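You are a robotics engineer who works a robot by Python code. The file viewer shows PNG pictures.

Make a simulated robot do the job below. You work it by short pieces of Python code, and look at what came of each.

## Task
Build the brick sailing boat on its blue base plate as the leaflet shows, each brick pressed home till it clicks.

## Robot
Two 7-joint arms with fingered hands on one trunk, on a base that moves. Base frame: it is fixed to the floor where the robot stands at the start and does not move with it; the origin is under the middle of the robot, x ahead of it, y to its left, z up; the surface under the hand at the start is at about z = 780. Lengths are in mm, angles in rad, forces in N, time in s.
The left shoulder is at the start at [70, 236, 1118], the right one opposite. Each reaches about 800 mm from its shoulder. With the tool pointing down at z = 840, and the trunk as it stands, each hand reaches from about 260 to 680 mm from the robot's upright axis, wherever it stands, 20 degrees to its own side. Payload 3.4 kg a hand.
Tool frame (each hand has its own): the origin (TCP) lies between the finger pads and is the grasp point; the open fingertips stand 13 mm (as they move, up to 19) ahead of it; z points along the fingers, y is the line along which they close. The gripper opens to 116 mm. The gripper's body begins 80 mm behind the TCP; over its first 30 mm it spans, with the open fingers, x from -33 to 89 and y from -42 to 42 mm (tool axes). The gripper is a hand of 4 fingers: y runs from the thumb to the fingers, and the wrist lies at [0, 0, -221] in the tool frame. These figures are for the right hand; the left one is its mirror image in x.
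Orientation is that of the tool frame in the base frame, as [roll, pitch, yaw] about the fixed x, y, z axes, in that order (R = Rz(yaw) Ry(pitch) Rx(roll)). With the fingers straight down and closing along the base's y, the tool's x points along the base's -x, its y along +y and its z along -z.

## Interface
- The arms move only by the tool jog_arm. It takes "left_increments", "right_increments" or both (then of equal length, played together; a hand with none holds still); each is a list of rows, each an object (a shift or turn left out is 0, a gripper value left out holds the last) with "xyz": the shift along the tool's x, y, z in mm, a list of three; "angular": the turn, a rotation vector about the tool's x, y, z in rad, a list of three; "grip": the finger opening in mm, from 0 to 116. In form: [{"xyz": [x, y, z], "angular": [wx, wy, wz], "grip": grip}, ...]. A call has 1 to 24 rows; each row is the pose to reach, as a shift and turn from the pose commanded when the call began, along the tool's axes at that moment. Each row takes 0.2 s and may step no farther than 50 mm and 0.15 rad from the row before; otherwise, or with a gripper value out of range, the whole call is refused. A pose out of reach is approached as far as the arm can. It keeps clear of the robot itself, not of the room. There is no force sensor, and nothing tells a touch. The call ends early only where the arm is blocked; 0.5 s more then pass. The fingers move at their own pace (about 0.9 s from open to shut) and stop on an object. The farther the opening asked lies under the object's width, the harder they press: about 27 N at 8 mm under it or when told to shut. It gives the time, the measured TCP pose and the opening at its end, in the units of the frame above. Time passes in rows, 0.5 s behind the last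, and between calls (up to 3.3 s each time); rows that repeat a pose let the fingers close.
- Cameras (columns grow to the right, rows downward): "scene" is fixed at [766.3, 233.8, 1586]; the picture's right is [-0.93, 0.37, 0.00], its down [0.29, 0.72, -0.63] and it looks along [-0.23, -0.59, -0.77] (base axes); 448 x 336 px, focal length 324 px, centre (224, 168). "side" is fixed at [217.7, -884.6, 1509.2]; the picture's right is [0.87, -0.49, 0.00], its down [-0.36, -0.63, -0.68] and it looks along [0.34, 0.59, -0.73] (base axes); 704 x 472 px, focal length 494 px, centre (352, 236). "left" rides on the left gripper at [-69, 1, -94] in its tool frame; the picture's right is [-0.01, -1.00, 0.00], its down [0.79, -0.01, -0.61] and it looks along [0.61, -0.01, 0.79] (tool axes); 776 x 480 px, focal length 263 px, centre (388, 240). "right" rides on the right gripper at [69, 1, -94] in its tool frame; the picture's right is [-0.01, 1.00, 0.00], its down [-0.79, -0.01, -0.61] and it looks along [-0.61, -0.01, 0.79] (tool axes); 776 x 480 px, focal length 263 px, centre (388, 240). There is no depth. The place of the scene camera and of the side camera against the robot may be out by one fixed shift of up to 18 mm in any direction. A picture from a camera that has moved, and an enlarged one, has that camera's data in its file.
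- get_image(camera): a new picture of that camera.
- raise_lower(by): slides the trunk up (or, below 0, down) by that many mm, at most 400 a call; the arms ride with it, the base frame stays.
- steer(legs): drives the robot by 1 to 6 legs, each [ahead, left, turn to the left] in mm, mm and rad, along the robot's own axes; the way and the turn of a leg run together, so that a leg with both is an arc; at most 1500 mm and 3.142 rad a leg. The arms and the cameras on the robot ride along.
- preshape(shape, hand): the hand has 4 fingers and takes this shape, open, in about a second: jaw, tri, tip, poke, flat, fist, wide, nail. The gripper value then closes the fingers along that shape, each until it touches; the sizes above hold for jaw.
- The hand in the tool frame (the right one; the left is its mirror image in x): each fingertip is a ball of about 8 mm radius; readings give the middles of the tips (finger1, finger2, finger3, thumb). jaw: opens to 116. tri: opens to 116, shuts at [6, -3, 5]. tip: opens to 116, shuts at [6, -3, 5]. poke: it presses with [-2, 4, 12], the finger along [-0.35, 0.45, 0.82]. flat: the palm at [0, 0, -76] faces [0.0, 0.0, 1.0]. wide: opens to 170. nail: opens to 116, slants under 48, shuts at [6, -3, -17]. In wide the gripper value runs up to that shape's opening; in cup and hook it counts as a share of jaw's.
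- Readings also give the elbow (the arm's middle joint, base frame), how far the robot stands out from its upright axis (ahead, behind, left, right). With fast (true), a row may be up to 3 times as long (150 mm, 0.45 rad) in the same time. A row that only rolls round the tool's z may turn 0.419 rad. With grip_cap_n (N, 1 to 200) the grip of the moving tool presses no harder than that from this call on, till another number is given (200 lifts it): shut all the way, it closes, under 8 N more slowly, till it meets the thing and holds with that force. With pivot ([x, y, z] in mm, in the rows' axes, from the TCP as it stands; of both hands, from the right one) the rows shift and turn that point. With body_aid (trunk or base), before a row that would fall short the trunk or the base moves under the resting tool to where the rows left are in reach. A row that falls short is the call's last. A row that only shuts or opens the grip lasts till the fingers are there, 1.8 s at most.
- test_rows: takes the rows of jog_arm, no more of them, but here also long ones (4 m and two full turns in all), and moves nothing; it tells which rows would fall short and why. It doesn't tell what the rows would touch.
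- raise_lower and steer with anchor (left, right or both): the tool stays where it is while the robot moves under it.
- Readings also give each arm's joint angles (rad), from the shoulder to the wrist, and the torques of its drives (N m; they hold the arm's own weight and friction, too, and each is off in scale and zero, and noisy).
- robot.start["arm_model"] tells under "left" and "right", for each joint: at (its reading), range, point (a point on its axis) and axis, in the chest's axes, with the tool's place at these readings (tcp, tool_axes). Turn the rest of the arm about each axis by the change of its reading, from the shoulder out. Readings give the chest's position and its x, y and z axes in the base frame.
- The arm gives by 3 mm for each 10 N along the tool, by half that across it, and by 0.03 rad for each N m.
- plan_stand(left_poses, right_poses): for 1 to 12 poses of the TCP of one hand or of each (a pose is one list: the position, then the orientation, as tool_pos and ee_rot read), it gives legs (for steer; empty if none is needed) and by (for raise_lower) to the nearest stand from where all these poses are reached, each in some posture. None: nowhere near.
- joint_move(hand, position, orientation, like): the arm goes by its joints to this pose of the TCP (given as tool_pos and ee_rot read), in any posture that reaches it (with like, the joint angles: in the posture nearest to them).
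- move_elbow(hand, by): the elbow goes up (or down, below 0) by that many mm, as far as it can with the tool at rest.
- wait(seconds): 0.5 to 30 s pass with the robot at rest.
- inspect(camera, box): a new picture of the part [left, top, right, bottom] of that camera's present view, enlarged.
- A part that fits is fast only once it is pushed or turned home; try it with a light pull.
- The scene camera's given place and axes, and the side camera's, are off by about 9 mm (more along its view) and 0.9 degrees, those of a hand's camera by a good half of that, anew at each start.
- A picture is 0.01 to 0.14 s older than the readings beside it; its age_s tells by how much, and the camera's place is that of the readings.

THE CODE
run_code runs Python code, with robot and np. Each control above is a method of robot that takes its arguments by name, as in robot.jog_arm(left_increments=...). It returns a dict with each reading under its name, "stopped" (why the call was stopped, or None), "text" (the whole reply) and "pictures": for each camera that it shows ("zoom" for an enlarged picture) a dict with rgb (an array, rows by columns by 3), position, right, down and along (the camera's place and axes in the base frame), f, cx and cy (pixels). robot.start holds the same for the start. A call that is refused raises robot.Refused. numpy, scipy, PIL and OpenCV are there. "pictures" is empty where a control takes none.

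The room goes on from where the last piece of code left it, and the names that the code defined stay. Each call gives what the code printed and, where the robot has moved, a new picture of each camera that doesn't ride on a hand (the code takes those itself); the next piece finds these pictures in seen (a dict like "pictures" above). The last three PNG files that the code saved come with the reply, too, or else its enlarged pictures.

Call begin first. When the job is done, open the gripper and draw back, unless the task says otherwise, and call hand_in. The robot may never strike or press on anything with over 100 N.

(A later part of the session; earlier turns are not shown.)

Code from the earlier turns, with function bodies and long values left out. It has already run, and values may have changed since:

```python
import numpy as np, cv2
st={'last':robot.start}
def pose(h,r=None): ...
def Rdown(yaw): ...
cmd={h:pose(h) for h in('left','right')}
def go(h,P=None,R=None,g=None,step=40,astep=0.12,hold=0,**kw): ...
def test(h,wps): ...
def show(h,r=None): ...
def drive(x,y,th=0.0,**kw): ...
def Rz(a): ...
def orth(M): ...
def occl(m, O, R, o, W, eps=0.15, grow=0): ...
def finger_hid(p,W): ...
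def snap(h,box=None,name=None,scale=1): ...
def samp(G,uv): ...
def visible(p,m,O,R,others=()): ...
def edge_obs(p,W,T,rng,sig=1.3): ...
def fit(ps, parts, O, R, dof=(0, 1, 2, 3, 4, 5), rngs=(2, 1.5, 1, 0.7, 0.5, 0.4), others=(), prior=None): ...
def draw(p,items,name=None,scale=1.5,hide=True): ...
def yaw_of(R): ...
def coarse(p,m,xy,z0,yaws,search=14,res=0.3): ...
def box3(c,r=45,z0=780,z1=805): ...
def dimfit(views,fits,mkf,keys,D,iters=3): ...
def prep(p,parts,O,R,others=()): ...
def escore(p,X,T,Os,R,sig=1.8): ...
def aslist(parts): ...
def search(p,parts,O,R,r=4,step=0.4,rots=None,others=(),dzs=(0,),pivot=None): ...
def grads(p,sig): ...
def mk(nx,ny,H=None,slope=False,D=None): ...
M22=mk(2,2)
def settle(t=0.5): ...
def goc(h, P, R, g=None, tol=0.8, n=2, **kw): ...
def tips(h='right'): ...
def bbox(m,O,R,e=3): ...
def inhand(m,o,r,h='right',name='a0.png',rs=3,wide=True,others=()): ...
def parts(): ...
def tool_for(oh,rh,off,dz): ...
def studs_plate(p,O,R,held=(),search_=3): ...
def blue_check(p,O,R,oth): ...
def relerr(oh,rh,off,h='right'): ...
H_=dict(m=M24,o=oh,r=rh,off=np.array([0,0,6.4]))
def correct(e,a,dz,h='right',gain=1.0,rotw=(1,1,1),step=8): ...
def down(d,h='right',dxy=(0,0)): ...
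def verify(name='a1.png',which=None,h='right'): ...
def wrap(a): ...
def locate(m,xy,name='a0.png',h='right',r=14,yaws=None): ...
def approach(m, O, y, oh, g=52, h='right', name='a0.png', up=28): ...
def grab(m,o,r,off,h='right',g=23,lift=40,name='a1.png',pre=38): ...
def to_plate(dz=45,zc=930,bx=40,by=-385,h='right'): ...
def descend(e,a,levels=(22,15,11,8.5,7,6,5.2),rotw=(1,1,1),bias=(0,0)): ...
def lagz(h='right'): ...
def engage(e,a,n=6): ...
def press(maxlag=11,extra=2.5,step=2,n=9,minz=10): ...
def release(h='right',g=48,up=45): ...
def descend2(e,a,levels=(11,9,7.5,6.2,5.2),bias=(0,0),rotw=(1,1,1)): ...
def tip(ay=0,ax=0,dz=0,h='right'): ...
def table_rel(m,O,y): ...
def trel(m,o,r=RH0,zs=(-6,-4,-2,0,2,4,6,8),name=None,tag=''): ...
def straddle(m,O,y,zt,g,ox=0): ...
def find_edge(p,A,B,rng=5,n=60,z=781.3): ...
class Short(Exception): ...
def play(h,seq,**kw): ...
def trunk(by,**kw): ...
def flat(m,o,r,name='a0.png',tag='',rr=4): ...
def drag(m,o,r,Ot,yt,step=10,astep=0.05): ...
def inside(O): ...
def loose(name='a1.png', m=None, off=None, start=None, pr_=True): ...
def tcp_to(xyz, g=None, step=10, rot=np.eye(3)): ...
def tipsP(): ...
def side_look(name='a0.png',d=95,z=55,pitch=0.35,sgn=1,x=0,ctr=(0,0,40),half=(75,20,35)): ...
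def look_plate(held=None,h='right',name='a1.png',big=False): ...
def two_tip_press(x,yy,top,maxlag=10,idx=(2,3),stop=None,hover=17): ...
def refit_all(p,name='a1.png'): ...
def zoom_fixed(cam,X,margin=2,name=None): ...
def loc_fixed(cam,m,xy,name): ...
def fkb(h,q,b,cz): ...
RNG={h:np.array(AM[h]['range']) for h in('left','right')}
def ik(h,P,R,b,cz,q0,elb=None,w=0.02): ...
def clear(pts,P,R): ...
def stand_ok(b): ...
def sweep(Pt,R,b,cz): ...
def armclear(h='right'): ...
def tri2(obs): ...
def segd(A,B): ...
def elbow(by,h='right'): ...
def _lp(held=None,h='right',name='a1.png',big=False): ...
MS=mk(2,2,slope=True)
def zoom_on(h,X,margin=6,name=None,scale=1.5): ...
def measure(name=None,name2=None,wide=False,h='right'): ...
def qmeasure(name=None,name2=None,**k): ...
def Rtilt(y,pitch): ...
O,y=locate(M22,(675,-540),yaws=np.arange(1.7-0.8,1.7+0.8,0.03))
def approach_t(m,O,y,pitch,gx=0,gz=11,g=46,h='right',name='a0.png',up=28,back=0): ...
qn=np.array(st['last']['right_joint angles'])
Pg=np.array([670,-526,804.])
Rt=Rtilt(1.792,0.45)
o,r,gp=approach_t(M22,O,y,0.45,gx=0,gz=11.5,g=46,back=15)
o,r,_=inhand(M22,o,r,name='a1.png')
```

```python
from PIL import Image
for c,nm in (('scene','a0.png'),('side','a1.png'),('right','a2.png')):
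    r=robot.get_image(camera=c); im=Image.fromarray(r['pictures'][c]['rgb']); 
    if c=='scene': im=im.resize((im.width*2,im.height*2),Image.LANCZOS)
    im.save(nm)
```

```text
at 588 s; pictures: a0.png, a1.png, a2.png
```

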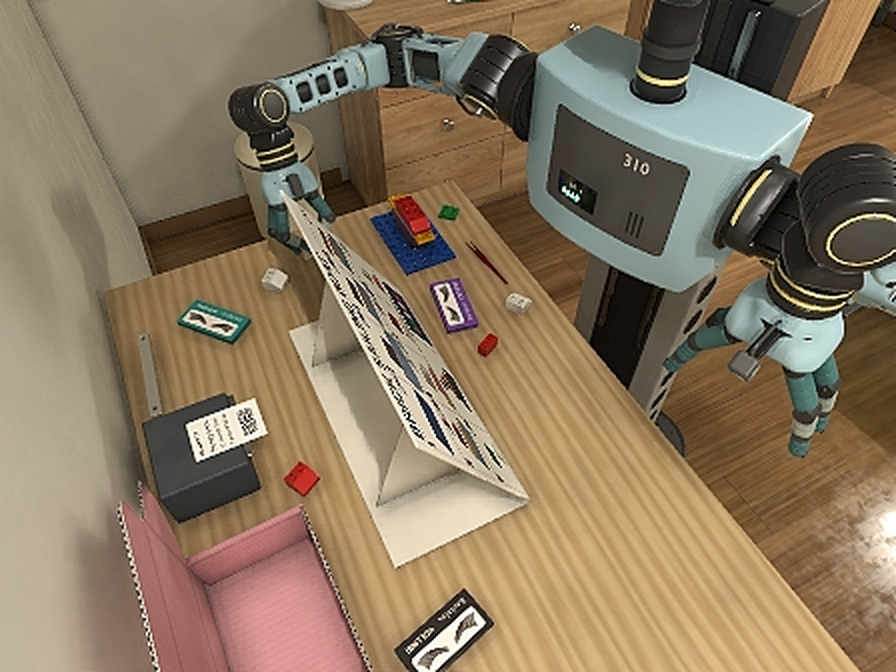

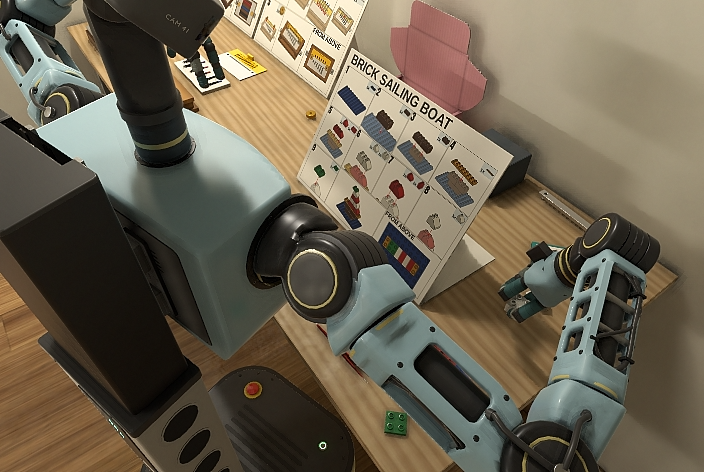

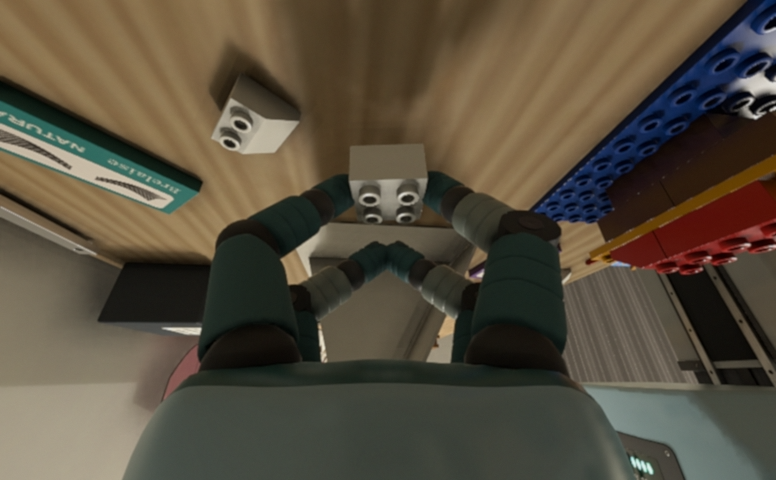

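```python
print(RNG['right'])
P,Rt=tool_for(H_['o'],H_['r'],H_['off'],0); print(P,Rt)
qn=np.array(st['last']['right_joint angles'])
for b,cz in (((40,-385,0),1080),((40,-385,0.2),1080),((60,-400,0.3),1080),((60,-420,0.4),1080),((40,-385,0),1120)):
    for dz in (0,100):
        q,err,pts=ik('right',P+[0,0,dz],Rt,b,cz,qn); print(b,cz,dz,q,round(err,1),pts[3],stand_ok(np.array(b,float)))
```

```text
[[-1.15  2.97]
 [-0.4   2.57]
 [-2.57  2.57]
 [ 0.03  2.51]
 [-2.86  2.86]
 [-2.01  2.01]
 [-3.    3.  ]]
[ 496.79 -609.71  875.64] [[ 0.08 -0.99 -0.07]
 [-0.89 -0.1   0.44]
 [-0.44  0.03 -0.9 ]]
(40, -385, 0) 1080 0 [-1.1   2.06  0.97  1.76  2.2  -1.19 -2.78] 0.0 [ 250.9  -849.35 1134.43] (np.float64(132.84184780213894), np.float64(325.4))
(40, -385, 0) 1080 100 [-0.92  2.08  1.03  1.71  2.31 -1.4  -2.71] 0.0 [ 242.29 -845.54 1164.19] (np.float64(132.84184780213894), np.float64(325.4))
(40, -385, 0.2) 1080 0 [-0.77  1.64  0.72  1.94  2.02 -1.32 -2.69] 0.0 [ 250.21 -859.07 1093.51] (np.float64(135.73322435432672), np.float64(326.75864701752226))
(40, -385, 0.2) 1080 100 [-0.63  1.69  0.86  1.89  2.15 -1.55 -2.59] 0.0 [ 254.47 -855.6  1113.95] (np.float64(135.73322435432672), np.float64(326.75864701752226))
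(60, -400, 0.3) 1080 0 [-0.64  1.29  0.74  2.12  1.82 -1.54 -2.55] 0.0 [ 258.59 -865.24 1021.59] (np.float64(119.50190824500123), np.float64(299.2771416189856))
(60, -400, 0.3) 1080 100 [-0.52  1.41  0.9   2.06  2.03 -1.72 -2.43] 0.0 [ 281.78 -863.98 1054.11] (np.float64(119.50190824500123), np.float64(299.2771416189856))
(60, -420, 0.4) 1080 0 [-0.69  1.1   0.87  2.2   1.75 -1.64 -2.5 ] 0.0 [ 266.73 -863.76  988.72] (np.float64(115.21466033091127), np.float64(292.05509870246107))
(60, -420, 0.4) 1080 100 [-0.53  1.25  1.02  2.15  1.97 -1.82 -2.33] 0.0 [ 302.69 -863.32 1019.73] (np.float64(115.21466033091127), np.float64(292.05509870246107))
(40, -385, 0) 1120 0 [-1.12  2.1   0.86  1.75  2.22 -1.07 -2.84] 0.0 [ 259.78 -844.05 1172.73] (np.float64(132.84184780213894), np.float64(325.4))
(40, -385, 0) 1120 100 [-0.98  2.07  1.    1.74  2.26 -1.32 -2.73] 0.0 [ 244.23 -848.5  1192.18] (np.float64(132.84184780213894), np.float64(325.4))
at 588 s; pictures: none, as the robot has not moved
```

```python
go('right',cmd['right'][0]+[0,-10,115],hold=1); show('right')
drive(40,-385,0.2); show('right')
def to_plate2(dz=45,zc=960,h='right'):
    P,Rt=tool_for(H_['o'],H_['r'],H_['off'],dz)
    if np.hypot(*(cmd[h][0]-P)[:2])>30: go(h,[P[0],P[1],max(zc,P[2])],Rt)
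    goc(h,P,Rt); show(h)
    H_['o'],H_['r'],_=inhand(H_['m'],H_['o'],H_['r'],h=h,name='a0.png')
    look_plate((H_['m'],H_['o'],H_['r']),h=h,big=True,name='a1.png')
    return relerr(H_['o'],H_['r'],H_['off'],h)
e,a=to_plate2(45,965)
snap('right',None,'a2.png');
```

```text
right P [ 676.8 -595.6  959.2] e [3.139, 0.448, -1.349] open 22.6 dP(meas-cmd) [-0.34  0.15 -0.19] dR mrad [-2.26  0.97  2.69] 
   q [-0.546, 1.319, 0.951, 1.965, 1.936, -1.808, -2.606] elb [456.0, -821.1, 1031.5]
base [  48.   -375.6     0.19]
right P [ 469.1 -682.1  958.1] e [3.138, 0.445, -1.564] open 22.8 dP(meas-cmd) [0. 0. 0.] dR mrad [0. 0. 0.] 
   q [-0.546, 1.319, 0.949, 1.963, 1.936, -1.808, -2.608] elb [201.9, -859.7, 1031.8]
right P [ 497.  -608.3  920.2] e [3.108, 0.461, -1.486] open 22.4 dP(meas-cmd) [0.47 1.93 1.66] dR mrad [ 5.18 -1.34 -3.67] 
   q [-0.609, 1.597, 0.721, 1.951, 2.051, -1.471, -2.644] elb [247.4, -853.2, 1089.2]
in hand [23.06 -0.29 14.83] tilt/yaw mrad [-14.72 455.27  14.54] {'n': 269, 'inl': 0.9, 'med': 0.048}
plate [ 497.12 -607.41  780.89] yaw 1.6771 tilt [-2.3  -0.37] studs 13 res 0.027 ring-edge diff [ 0.02 -0.    0.  ] {'n': 1425, 'inl': 0.55, 'med': 0.094}
  REL pos [ 1.09  0.46 45.36] rot mrad [14.89 -6.03  4.04]
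at 595 s; pictures: scene, side, a0.png, a1.png, a2.png
```

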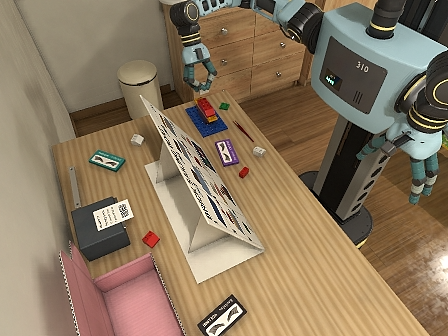

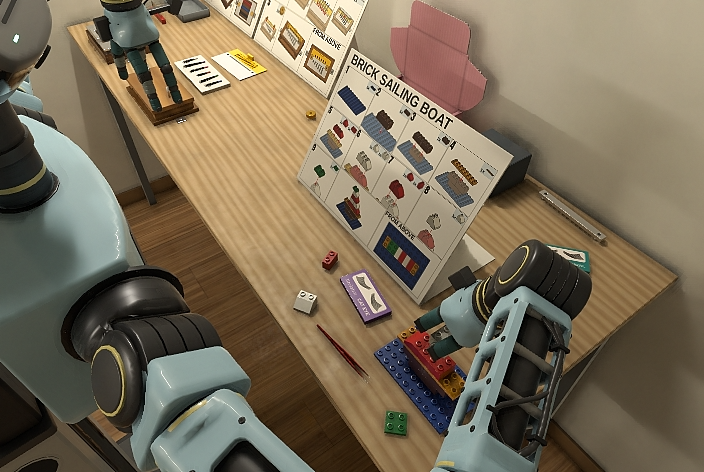

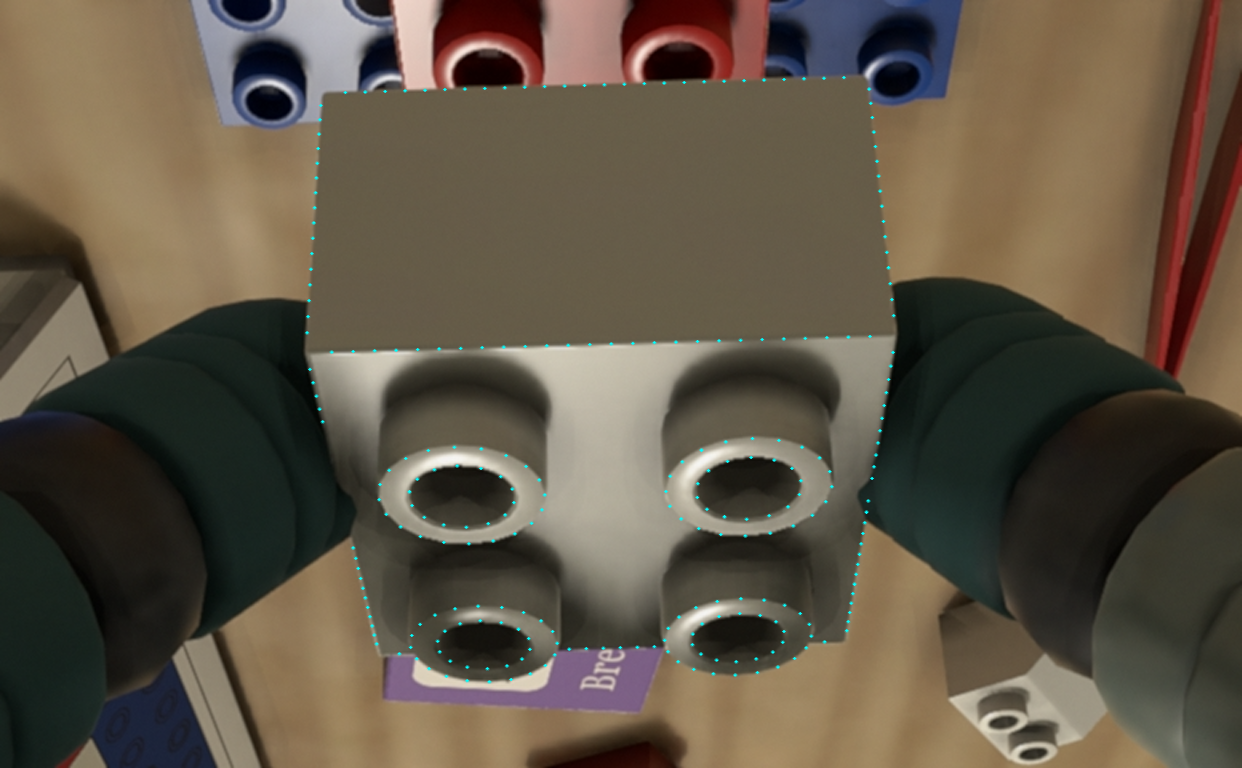

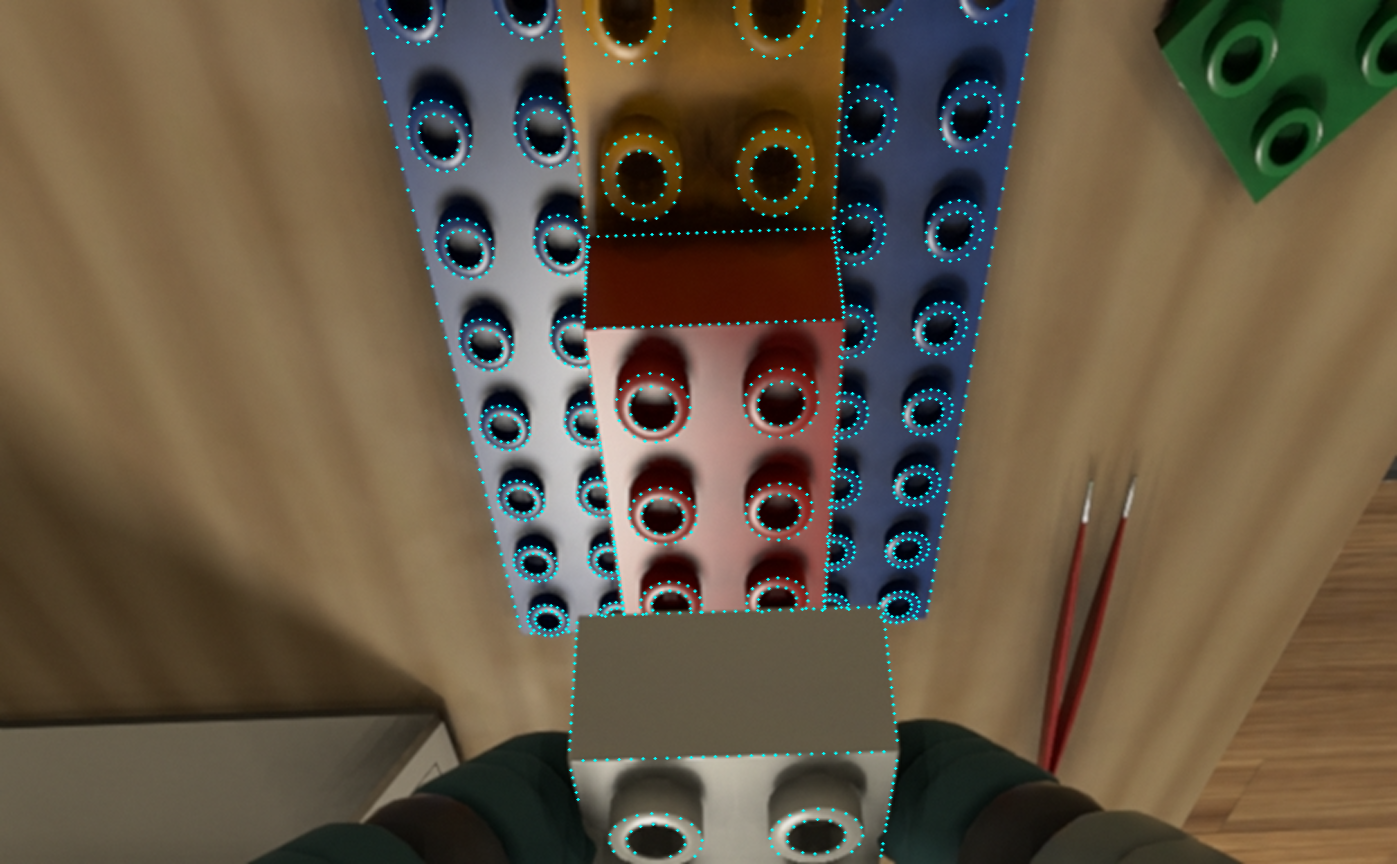

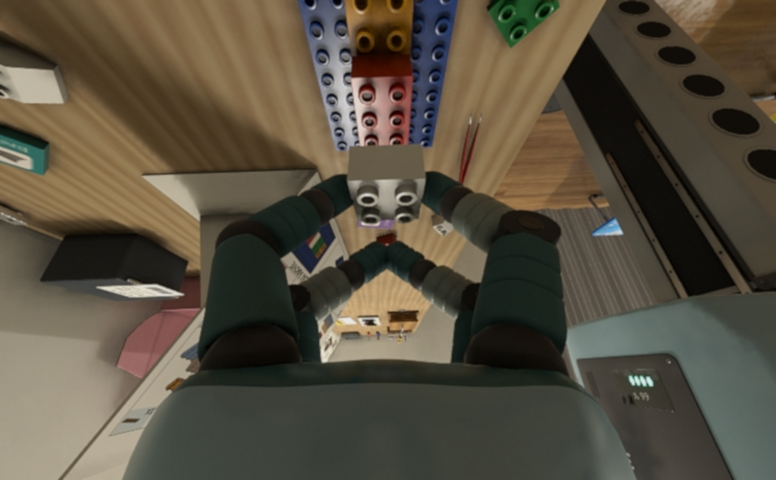

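```python
e,a=descend(e,a)
e,a=engage(e,a)
e,a=qmeasure('a1.png','a0.png'); print(tipsP().round(1))
```

```text
rel [-0.22  0.63 21.84] rot [9. 2. 7.] | hand [23.17 -0.29 14.68] [-10. 456.  16.] | lag 1.3 | plate [ 497.  -608.6  780.8] inl ['0.57', '0.92'] | tq 5.75
rel [ 0.02  0.06 15.5 ] rot [3. 7. 8.] | hand [23.23 -0.3  14.6 ] [-10. 457.  17.] | lag 1.4 | plate [ 497.7 -609.9  780.5] inl ['0.56', '0.92'] | tq 5.79
rel [-0.39  0.47 10.7 ] rot [ 1. -1. -1.] | hand [23.25 -0.32 14.59] [-10. 458.  17.] | lag 1.1 | plate [ 496.  -608.   780.4] inl ['0.57', '0.91'] | tq 5.61
rel [ 0.93 -0.23  8.18] rot [ 1. -1. -0.] | hand [23.26 -0.31 14.59] [ -9. 458.  17.] | lag 2.2 | plate [ 497.5 -608.9  781.8] inl ['0.58', '0.91'] | tq 5.75
rel [0.09 0.36 7.29] rot [-0. -1. -1.] | hand [23.25 -0.34 14.59] [-10. 458.  16.] | lag 0.5 | plate [ 496.8 -608.3  779.9] inl ['0.56', '0.91'] | tq 5.69
rel [-0.21 -0.59  5.44] rot [ 1. -1. -1.] | hand [23.25 -0.31 14.58] [ -9. 458.  16.] | lag -0.1 | plate [ 497.3 -608.5  779.9] inl ['0.58', '0.92'] | tq 5.69
rel [-1.07  0.06  4.84] rot [ 1. -1. -1.] | hand [23.24 -0.32 14.61] [ -9. 458.  16.] | lag 0.7 | plate [ 496.1 -608.8  781. ] inl ['0.59', '0.89'] | tq 6.26
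rel [0.11 0.29 4.32] rot [ 0.  4. -2.] | hand [23.31 -0.36 14.54] [-10. 463.  16.] | lag 0.4 | plate [ 498.  -609.1  780.2] inl ['0.58', '0.9'] | tq 5.74
rel [0.15 0.34 4.3 ] rot [ 1. 15. -1.] | hand [23.45 -0.36 14.4 ] [ -9. 473.  16.] | lag 1.3 | plate [ 497.9 -609.6  780.2] inl ['0.58', '0.9'] | tq 5.07
rel [-0.57 -0.16  3.64] rot [ 3.  6. -2.] | hand [23.25 -0.29 14.42] [ -8. 463.  14.] | lag 2.5 | plate [ 498.5 -608.5  781.2] inl ['0.59', '0.91'] | tq 4.97
rel [-0.55 -0.15  3.61] rot [ 4.  5. -1.] | hand [23.22 -0.26 14.41] [ -7. 462.  16.] | lag 2.5 | plate [ 498.6 -608.4  781.2] inl ['0.59', '0.93'] | tq 5.26
rel [-0.52 -0.14  3.57] rot [ 5.  5. -0.] | hand [23.25 -0.27 14.43] [ -6. 462.  17.] | lag 2.5 | plate [ 498.7 -608.5  781.2] inl ['0.59', '0.93'] | tq 5.77
rel [-0.56 -0.13  3.61] rot [ 3.  5. -1.] | hand [23.29 -0.37 14.37] [ -7. 462.  17.] | lag 2.5 | plate [ 496.8 -607.7  781.2] inl ['0.59', '0.94'] | tq 5.61
rel [-0.51 -0.12  3.58] rot [ 3.  5. -1.] | hand [23.29 -0.37 14.38] [ -7. 463.  17.] | lag 2.5 | plate [ 496.8 -607.8  781.2] inl ['0.59', '0.91'] | tq 5.61
[[-16.3  20.9  85.2]
 [ 14.7   4.2 106.1]
 [ 14.4  -5.4 106.5]
 [-17.  -19.6  84.6]]
at 604 s; pictures: scene, side, a1.png, a0.png
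```

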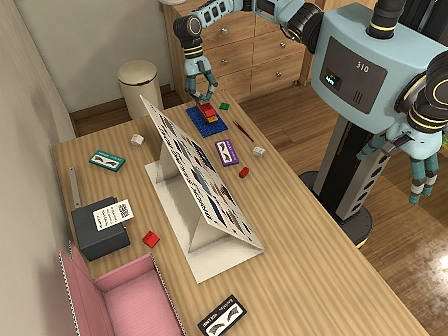

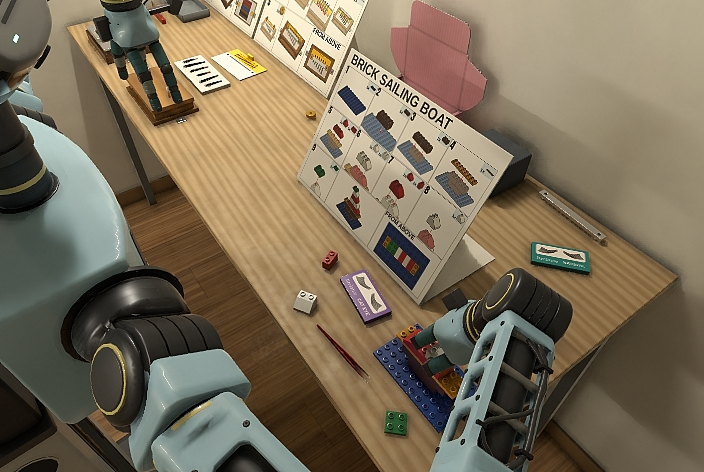

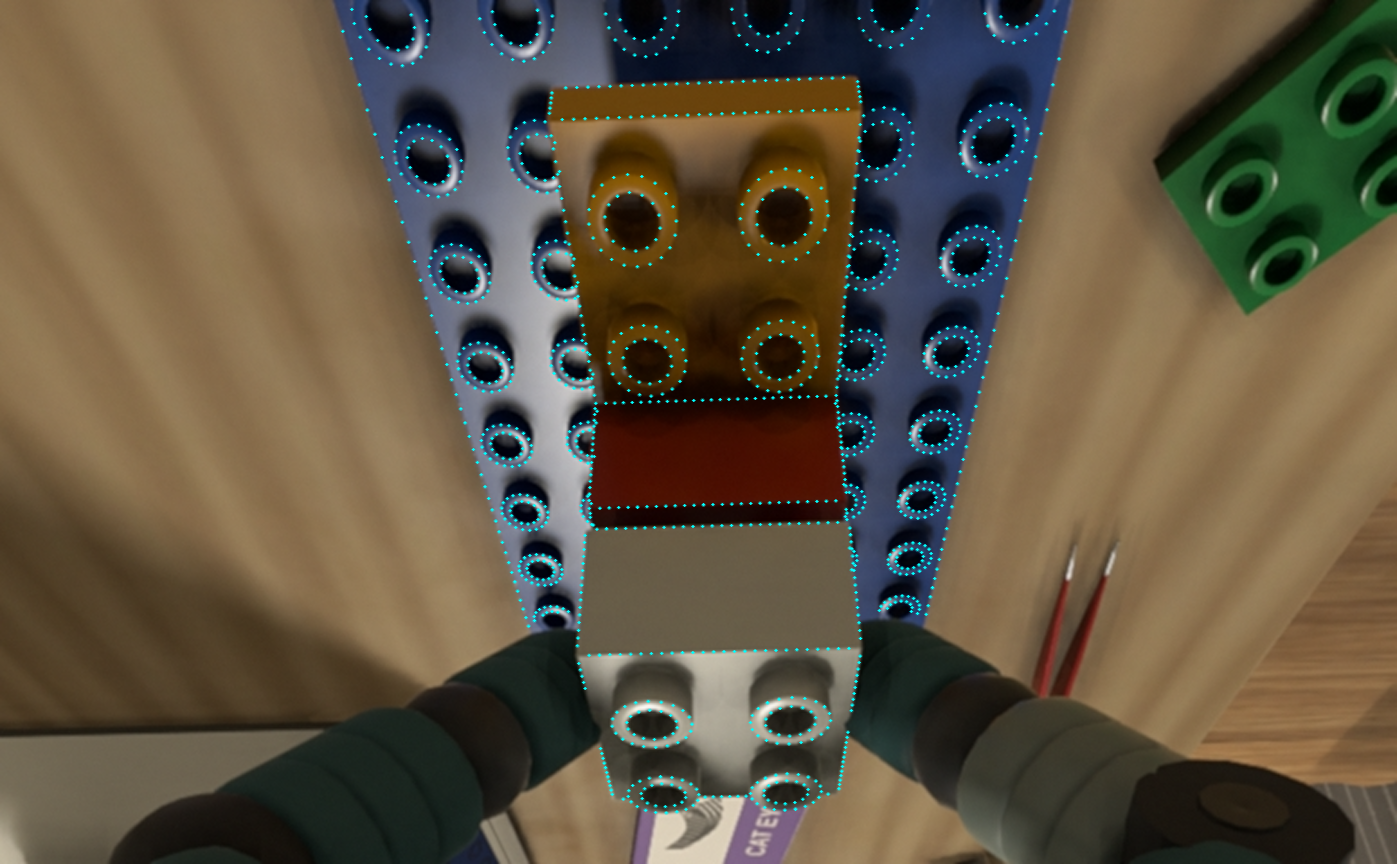

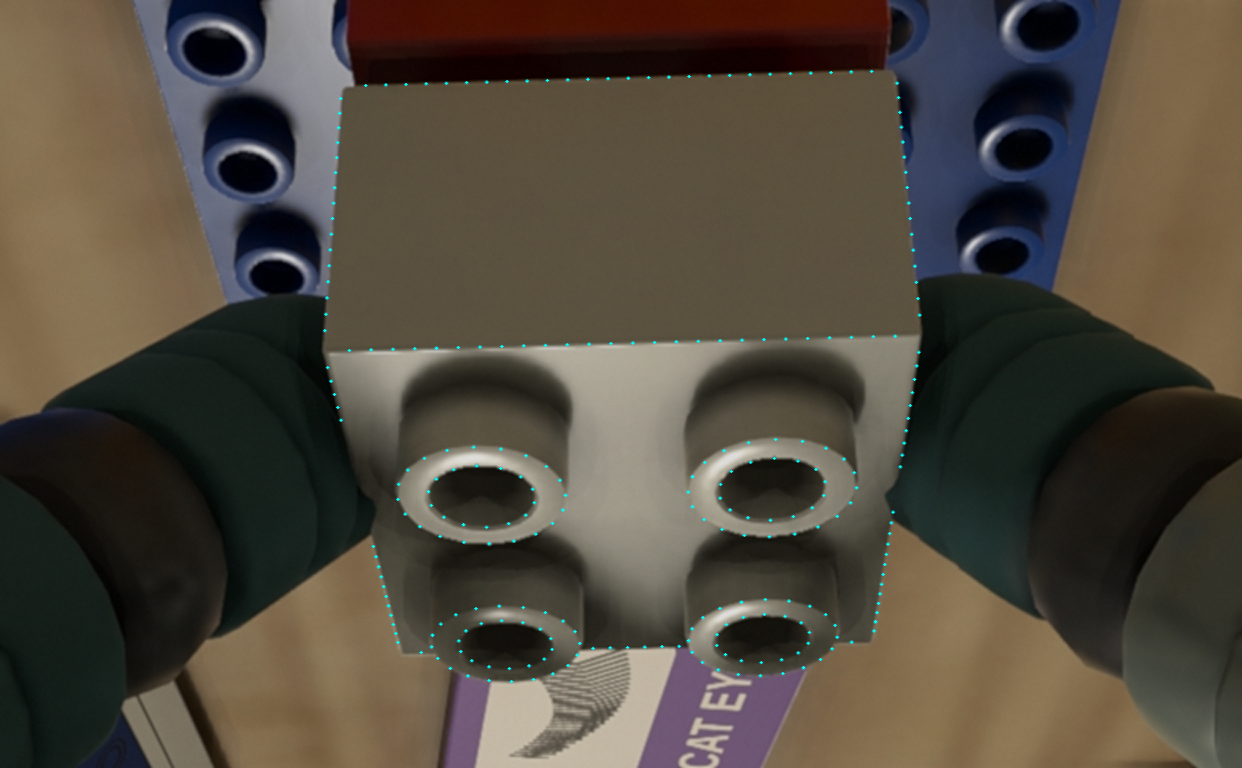

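```python
down(0,dxy=(-0.8,-0.2))
e,a=press(step=1.5,n=10,minz=9)
e,a=qmeasure('a1.png','a0.png')
```

```text
rel [-0.54 -0.13  3.41] rot [ 3.  6. -1.] | hand [23.15 -0.33 14.21] [ -7. 463.  17.] | lag 3.5 | plate [ 497.1 -608.1  781.1] inl ['0.6', '0.91'] | tq 4.03
rel [-0.56 -0.1   3.2 ] rot [ 2. -3.  1.] | hand [22.89 -0.44 14.05] [ -6. 453.  20.] | lag 3.6 | plate [ 496.7 -607.7  780.2] inl ['0.58', '0.94'] | tq 3.62
rel [-0.46 -0.08  1.49] rot [ 9. -3. -2.] | hand [23.12 -0.36 13.98] [  0. 450.  14.] | lag 4.8 | plate [ 496.5 -608.2  781.6] inl ['0.6', '0.92'] | tq 2.91
rel [-0.39 -0.05  0.69] rot [ 10. -25.  -3.] | hand [22.76 -0.31 14.1 ] [  1. 429.  13.] | lag 3.9 | plate [ 496.6 -608.5  780. ] inl ['0.56', '0.93'] | tq 2.97
rel [-0.45 -0.05  0.23] rot [ 5.  2. -3.] | hand [23.02 -0.47 13.89] [ -3. 456.  14.] | lag 6.7 | plate [ 497.4 -607.2  781.9] inl ['0.59', '0.94'] | tq 2.06
rel [-0.48 -0.05  0.15] rot [ 3.  8. -3.] | hand [22.88 -0.62 13.23] [  0. 459.  14.] | lag 8.2 | plate [ 498.9 -608.   781.7] inl ['0.57', '0.93'] | tq 0.32
rel [-0.5  -0.06  0.16] rot [ 3.  8. -3.] | hand [22.89 -0.63 13.19] [  0. 459.  14.] | lag 8.2 | plate [ 498.9 -608.   781.7] inl ['0.58', '0.92'] | tq 0.32
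at 609 s; pictures: scene, side, a1.png, a0.png
```

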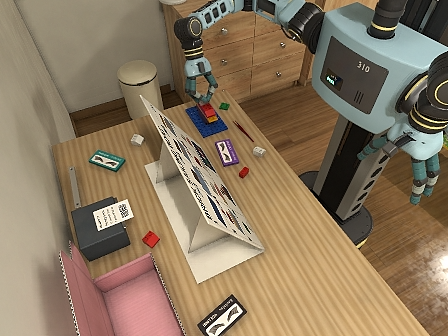

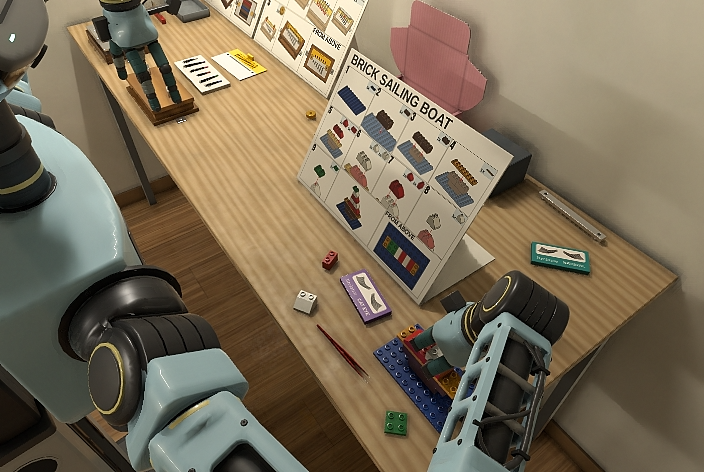

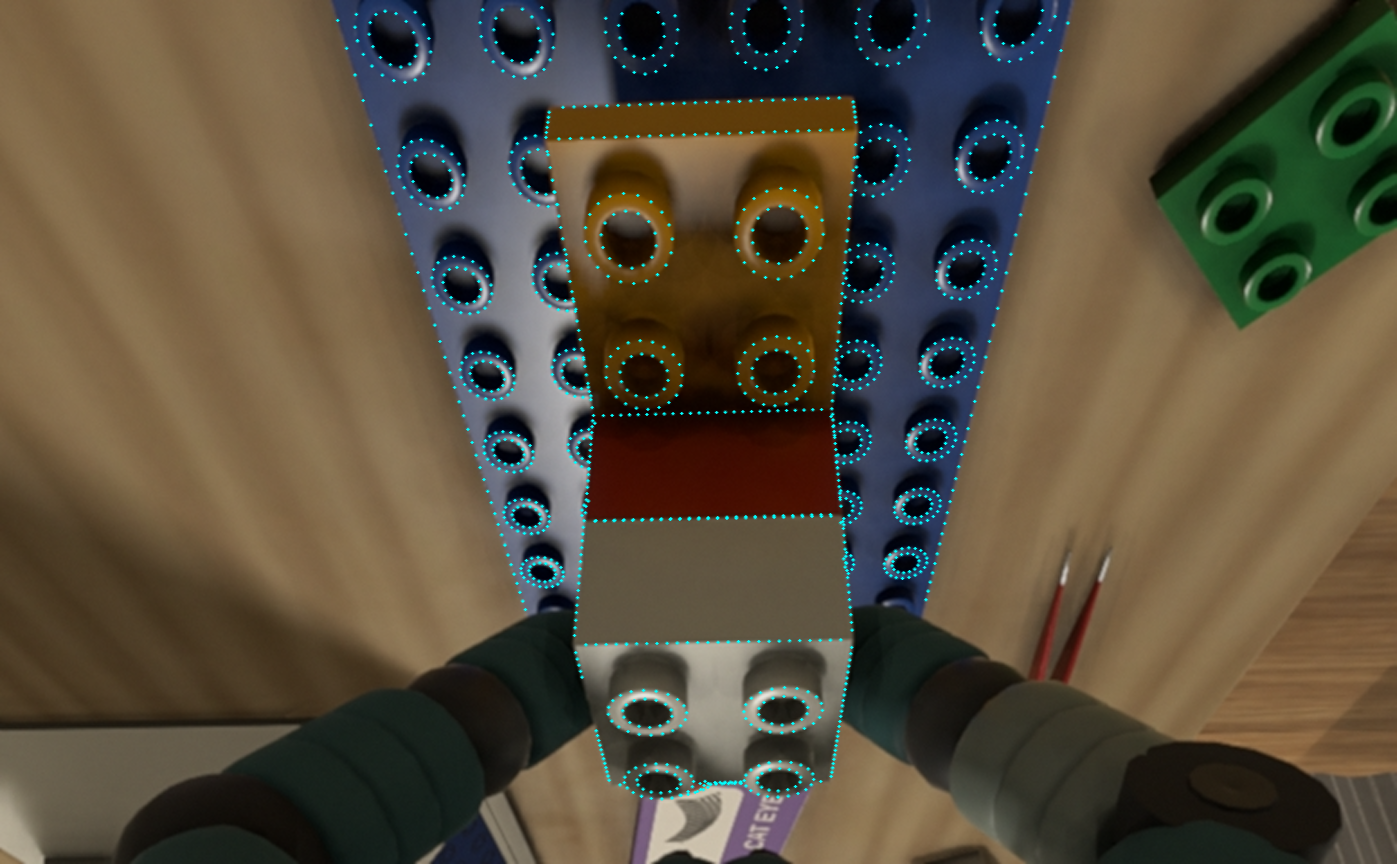

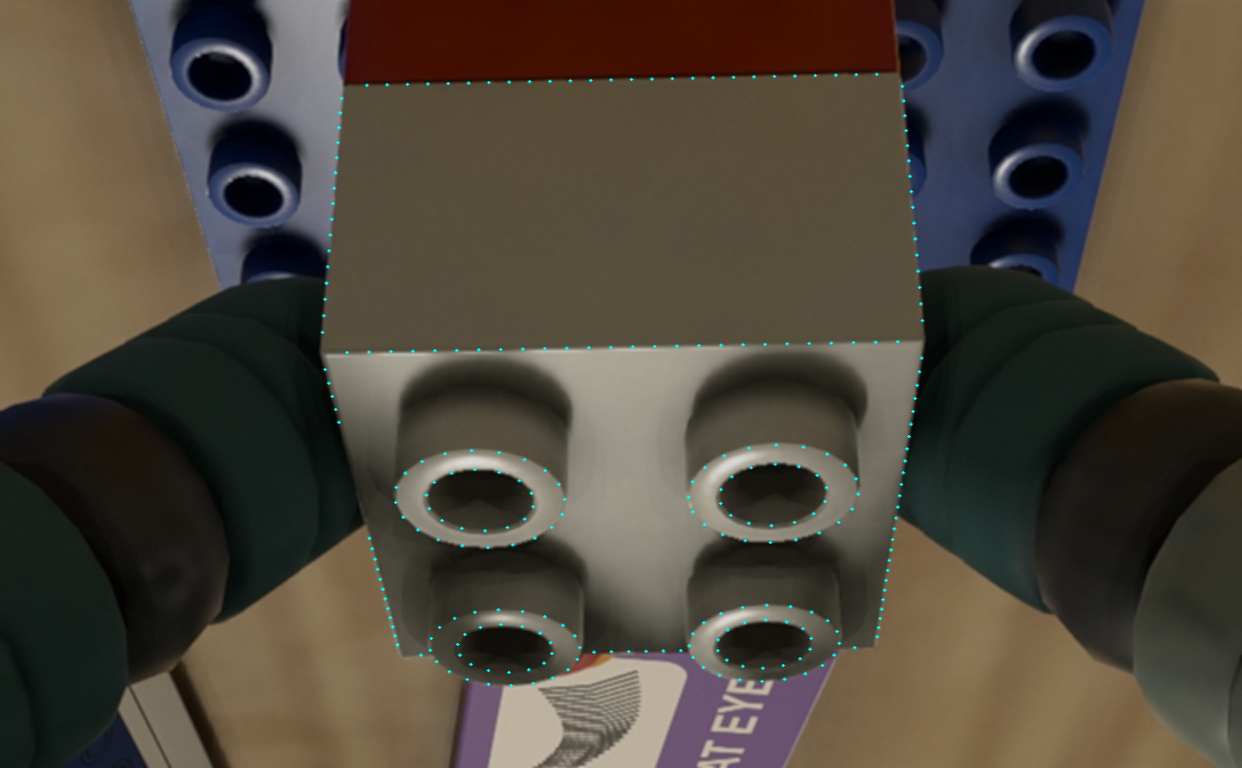

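```python
release(up=60)
go('right',[470,-560,960],Rtilt(1.677,0.1),g=52); show('right')
go('right',[385,-420,930],Rtilt(1.677,0.0),hold=1); show('right'); print(armclear())
snap('right',None,'a2.png')
O,y=locate(MS,(385,-392))
```

```text
rel [-0.46 -0.08  0.15] rot [ 2.  8. -3.] | hand [22.97  0.01 13.83] [ -7. 461.  15.] | lag 2.0 | plate [ 496.4 -607.2  780.9] inl ['0.57', '0.93'] | tq 4.19
   tips [[18.8, 32.2, 5.5], [-18.7, 31.9, 5.5], [-19.3, -30.6, 5.3], [19.3, -31.7, 3.8]] open 48.5
plate [ 497.08 -607.74  781.24] yaw 1.6797 tilt [-1.3  -1.01] studs 15 res 0.030 ring-edge diff [ 0.04 -0.    0.06] {'n': 1617, 'inl': 0.59, 'med': 0.095}
part 6 off [-0.45  0.06  0.37] rot [ 5.  8. -1.] {'n': 289, 'inl': 0.88, 'med': 0.06}
right P [ 467.2 -558.3  959.9] e [3.141, 0.102, -1.464] open 51.7 dP(meas-cmd) [-2.8  1.7 -0.1] dR mrad [1.93 0.8  0.65] 
   q [-0.552, 1.915, 0.815, 2.154, 2.005, -1.52, -2.248] elb [283.2, -822.6, 1161.3]
right P [ 383.3 -421.2  930.3] e [-3.138, 0.004, -1.467] open 51.7 dP(meas-cmd) [-1.7 -1.2  0.3] dR mrad [ 4.35 -3.15 -2.41] 
   q [-0.717, 2.443, 1.031, 2.316, 2.098, -1.227, -1.705] elb [346.3, -715.9, 1240.7]
{'upper': 474, 'fore': 336, 'hand': 225, 'cam': 277}
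found [ 385.98 -391.72  781.73] yaw -2.494 ring 0.59 [0.698, 0.387] {'n': 284, 'inl': 0.85, 'med': 0.04}
at 616 s; pictures: scene, side, a1.png, a2.png, a0.png
```

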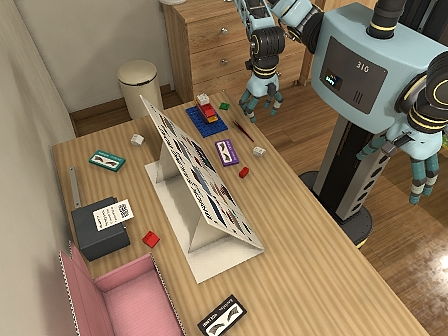

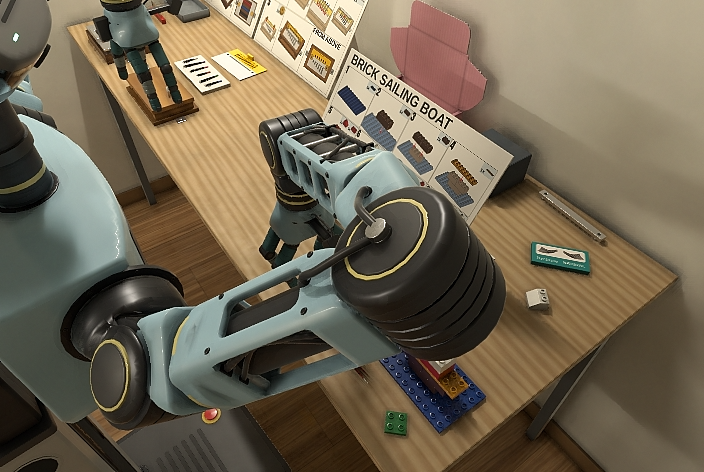

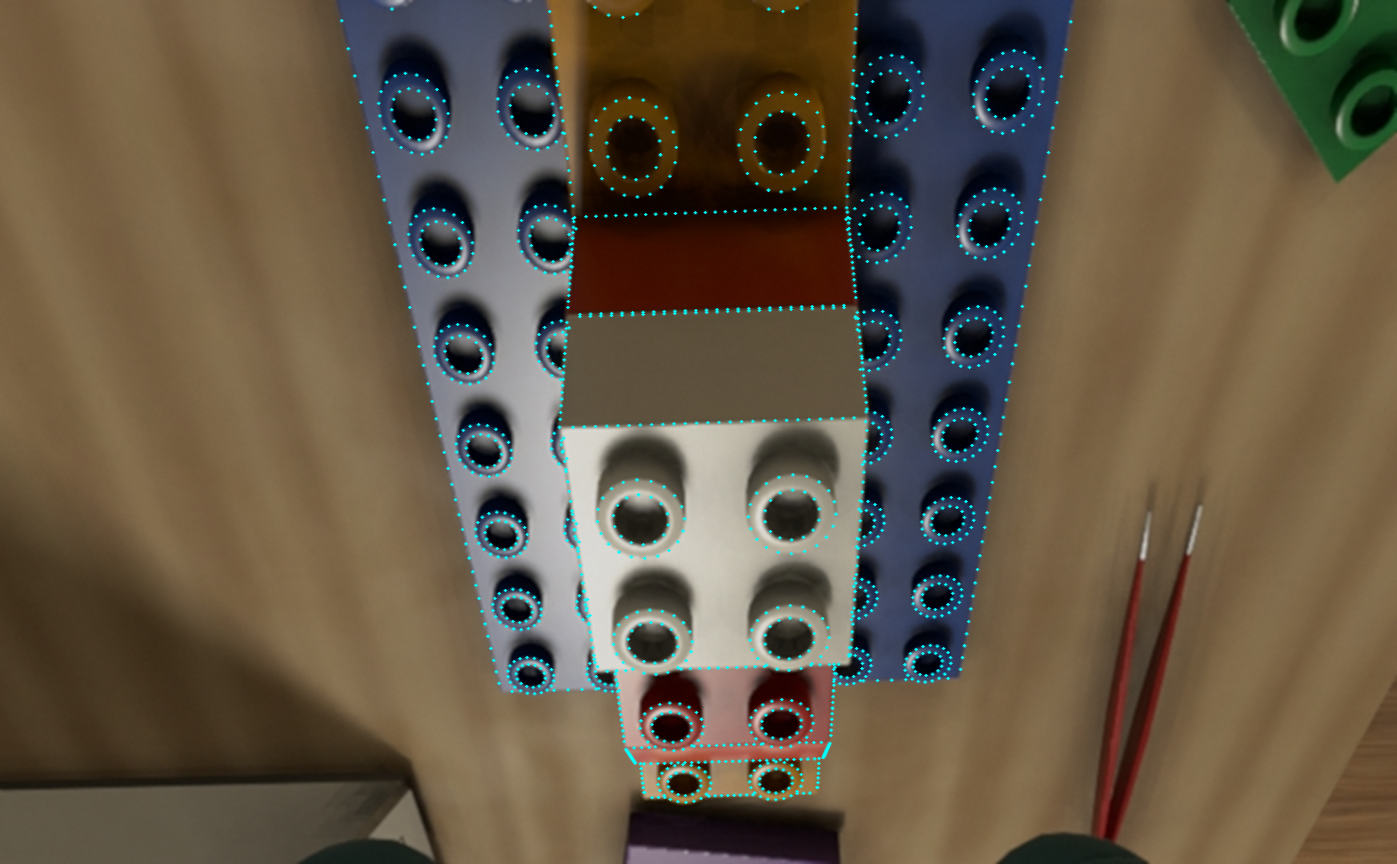

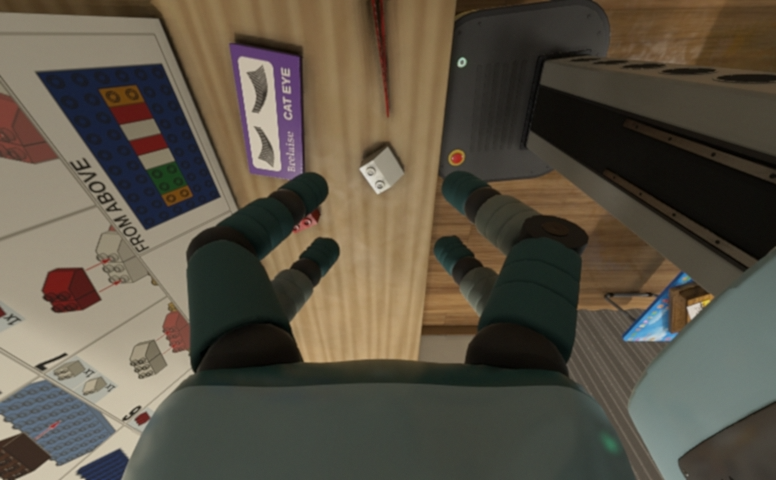

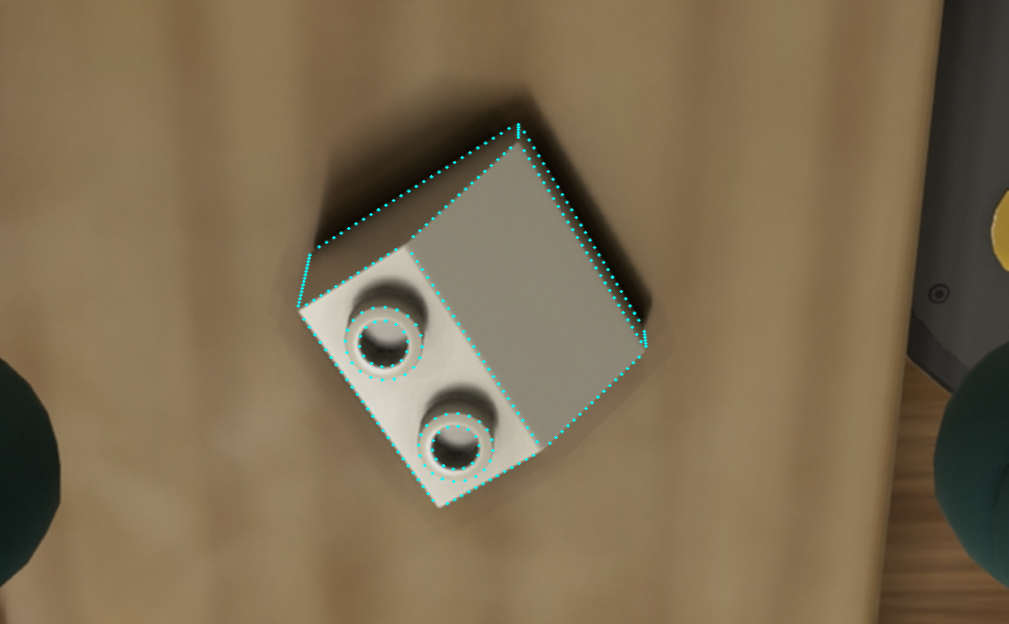

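```python
for yy in (0.3,-1.1,-2.494):
    go('right',[395,-392,935],Rtilt(yy,0.0))
show('right'); print(armclear())
o,r=approach(MS,O,y,[18,0,16],g=52); show('right')
snap('right',None,'a2.png');
```

```text
right P [ 393.4 -391.6  936.3] e [-3.139, -0.005, 0.648] open 51.7 dP(meas-cmd) [-1.6  0.4  1.3] dR mrad [ 5.08 -2.42  0.41] 
   q [-0.778, 2.543, 1.1, 2.206, 2.119, -1.239, 2.477] elb [361.4, -685.8, 1240.7]
{'upper': 454, 'fore': 330, 'hand': 217, 'cam': 209}
brick in tool [18.33 -1.41 17.69] rot [ 2. -2. -0.] {'n': 262, 'inl': 0.93, 'med': 0.055}
right P [ 373.  -404.8  799.5] e [-3.14, -0.002, 0.648] open 51.7 dP(meas-cmd) [ 0.12 -0.1   4.18] dR mrad [ 2.48 -0.63 -0.36] 
   q [-1.164, 2.562, 0.984, 2.316, 1.592, -1.084, 2.749] elb [409.1, -673.8, 1162.7]
at 630 s; pictures: scene, side, a0.png, a2.png
```

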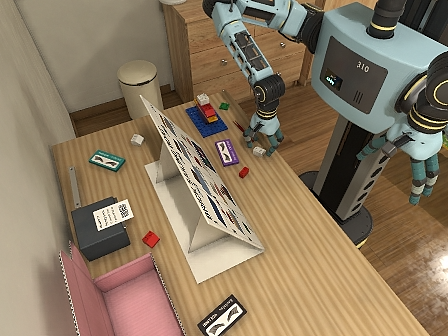

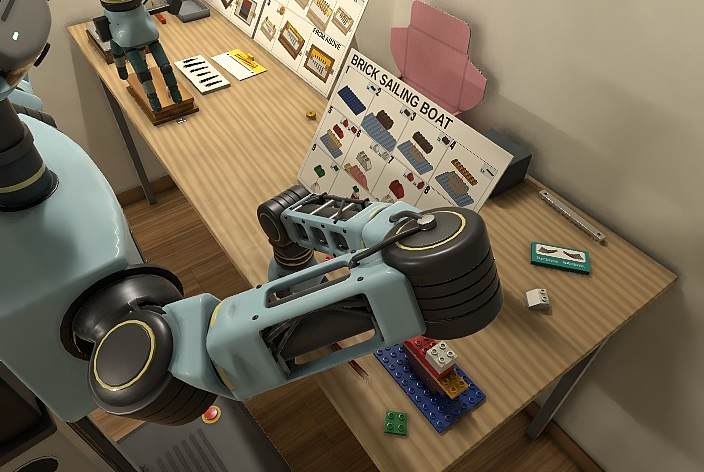

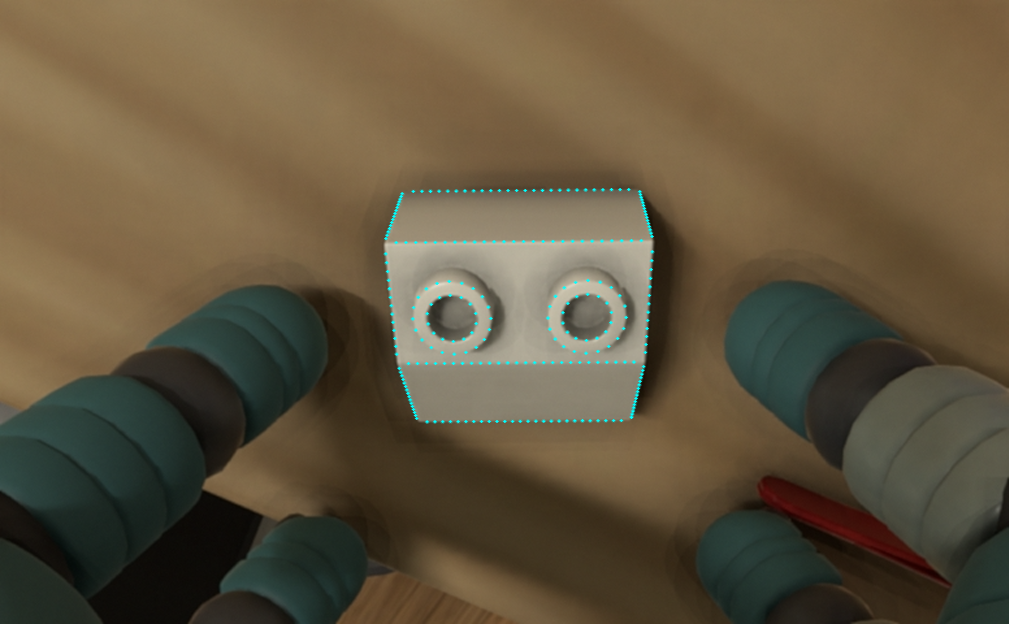

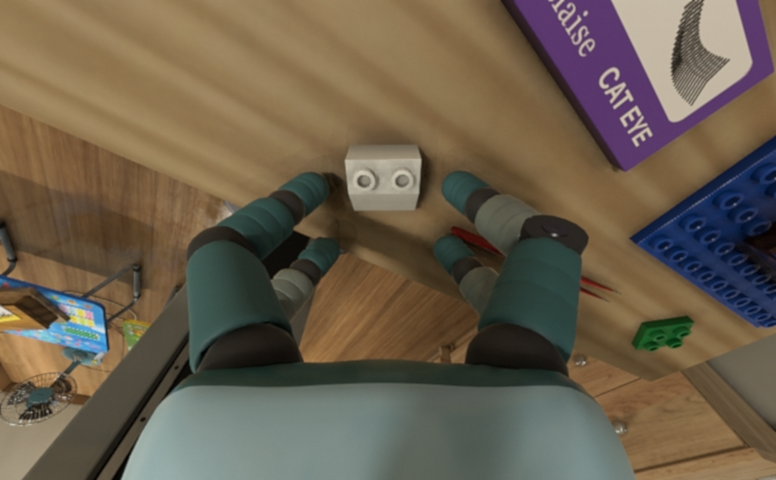

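```python
go('right',cmd['right'][0]+cmd['right'][1]@[0,-1.2,0],hold=1); show('right')
grab(MS,o,r,[16,0,70.4],g=10,lift=45); show('right')
```

```text
right P [ 371.3 -403.7  799.7] e [-3.14, -0.002, 0.648] open 51.7 dP(meas-cmd) [-0.86  0.05  4.38] dR mrad [ 2.48 -0.63 -0.36] 
   q [-1.164, 2.564, 0.984, 2.318, 1.59, -1.084, 2.752] elb [409.1, -673.8, 1162.7]
   tips [[18.3, 21.1, 4.7], [-19.5, 5.1, -0.6], [-19.5, -4.8, -0.9], [19.0, -18.7, 4.2]] open 23.2
in hand [18.73 -0.17 16.55] tilt/yaw mrad [-30.98  -3.09   3.22] {'n': 235, 'inl': 0.94, 'med': 0.032}
right P [ 371.8 -404.4  840.3] e [-3.14, -0.002, 0.648] open 23.2 dP(meas-cmd) [-0.36 -0.65 -0.02] dR mrad [ 2.48 -0.63 -0.36] 
   q [-1.082, 2.515, 1.072, 2.34, 1.728, -1.161, 2.7] elb [398.6, -684.4, 1180.1]
at 635 s; pictures: scene, side, a1.png
```

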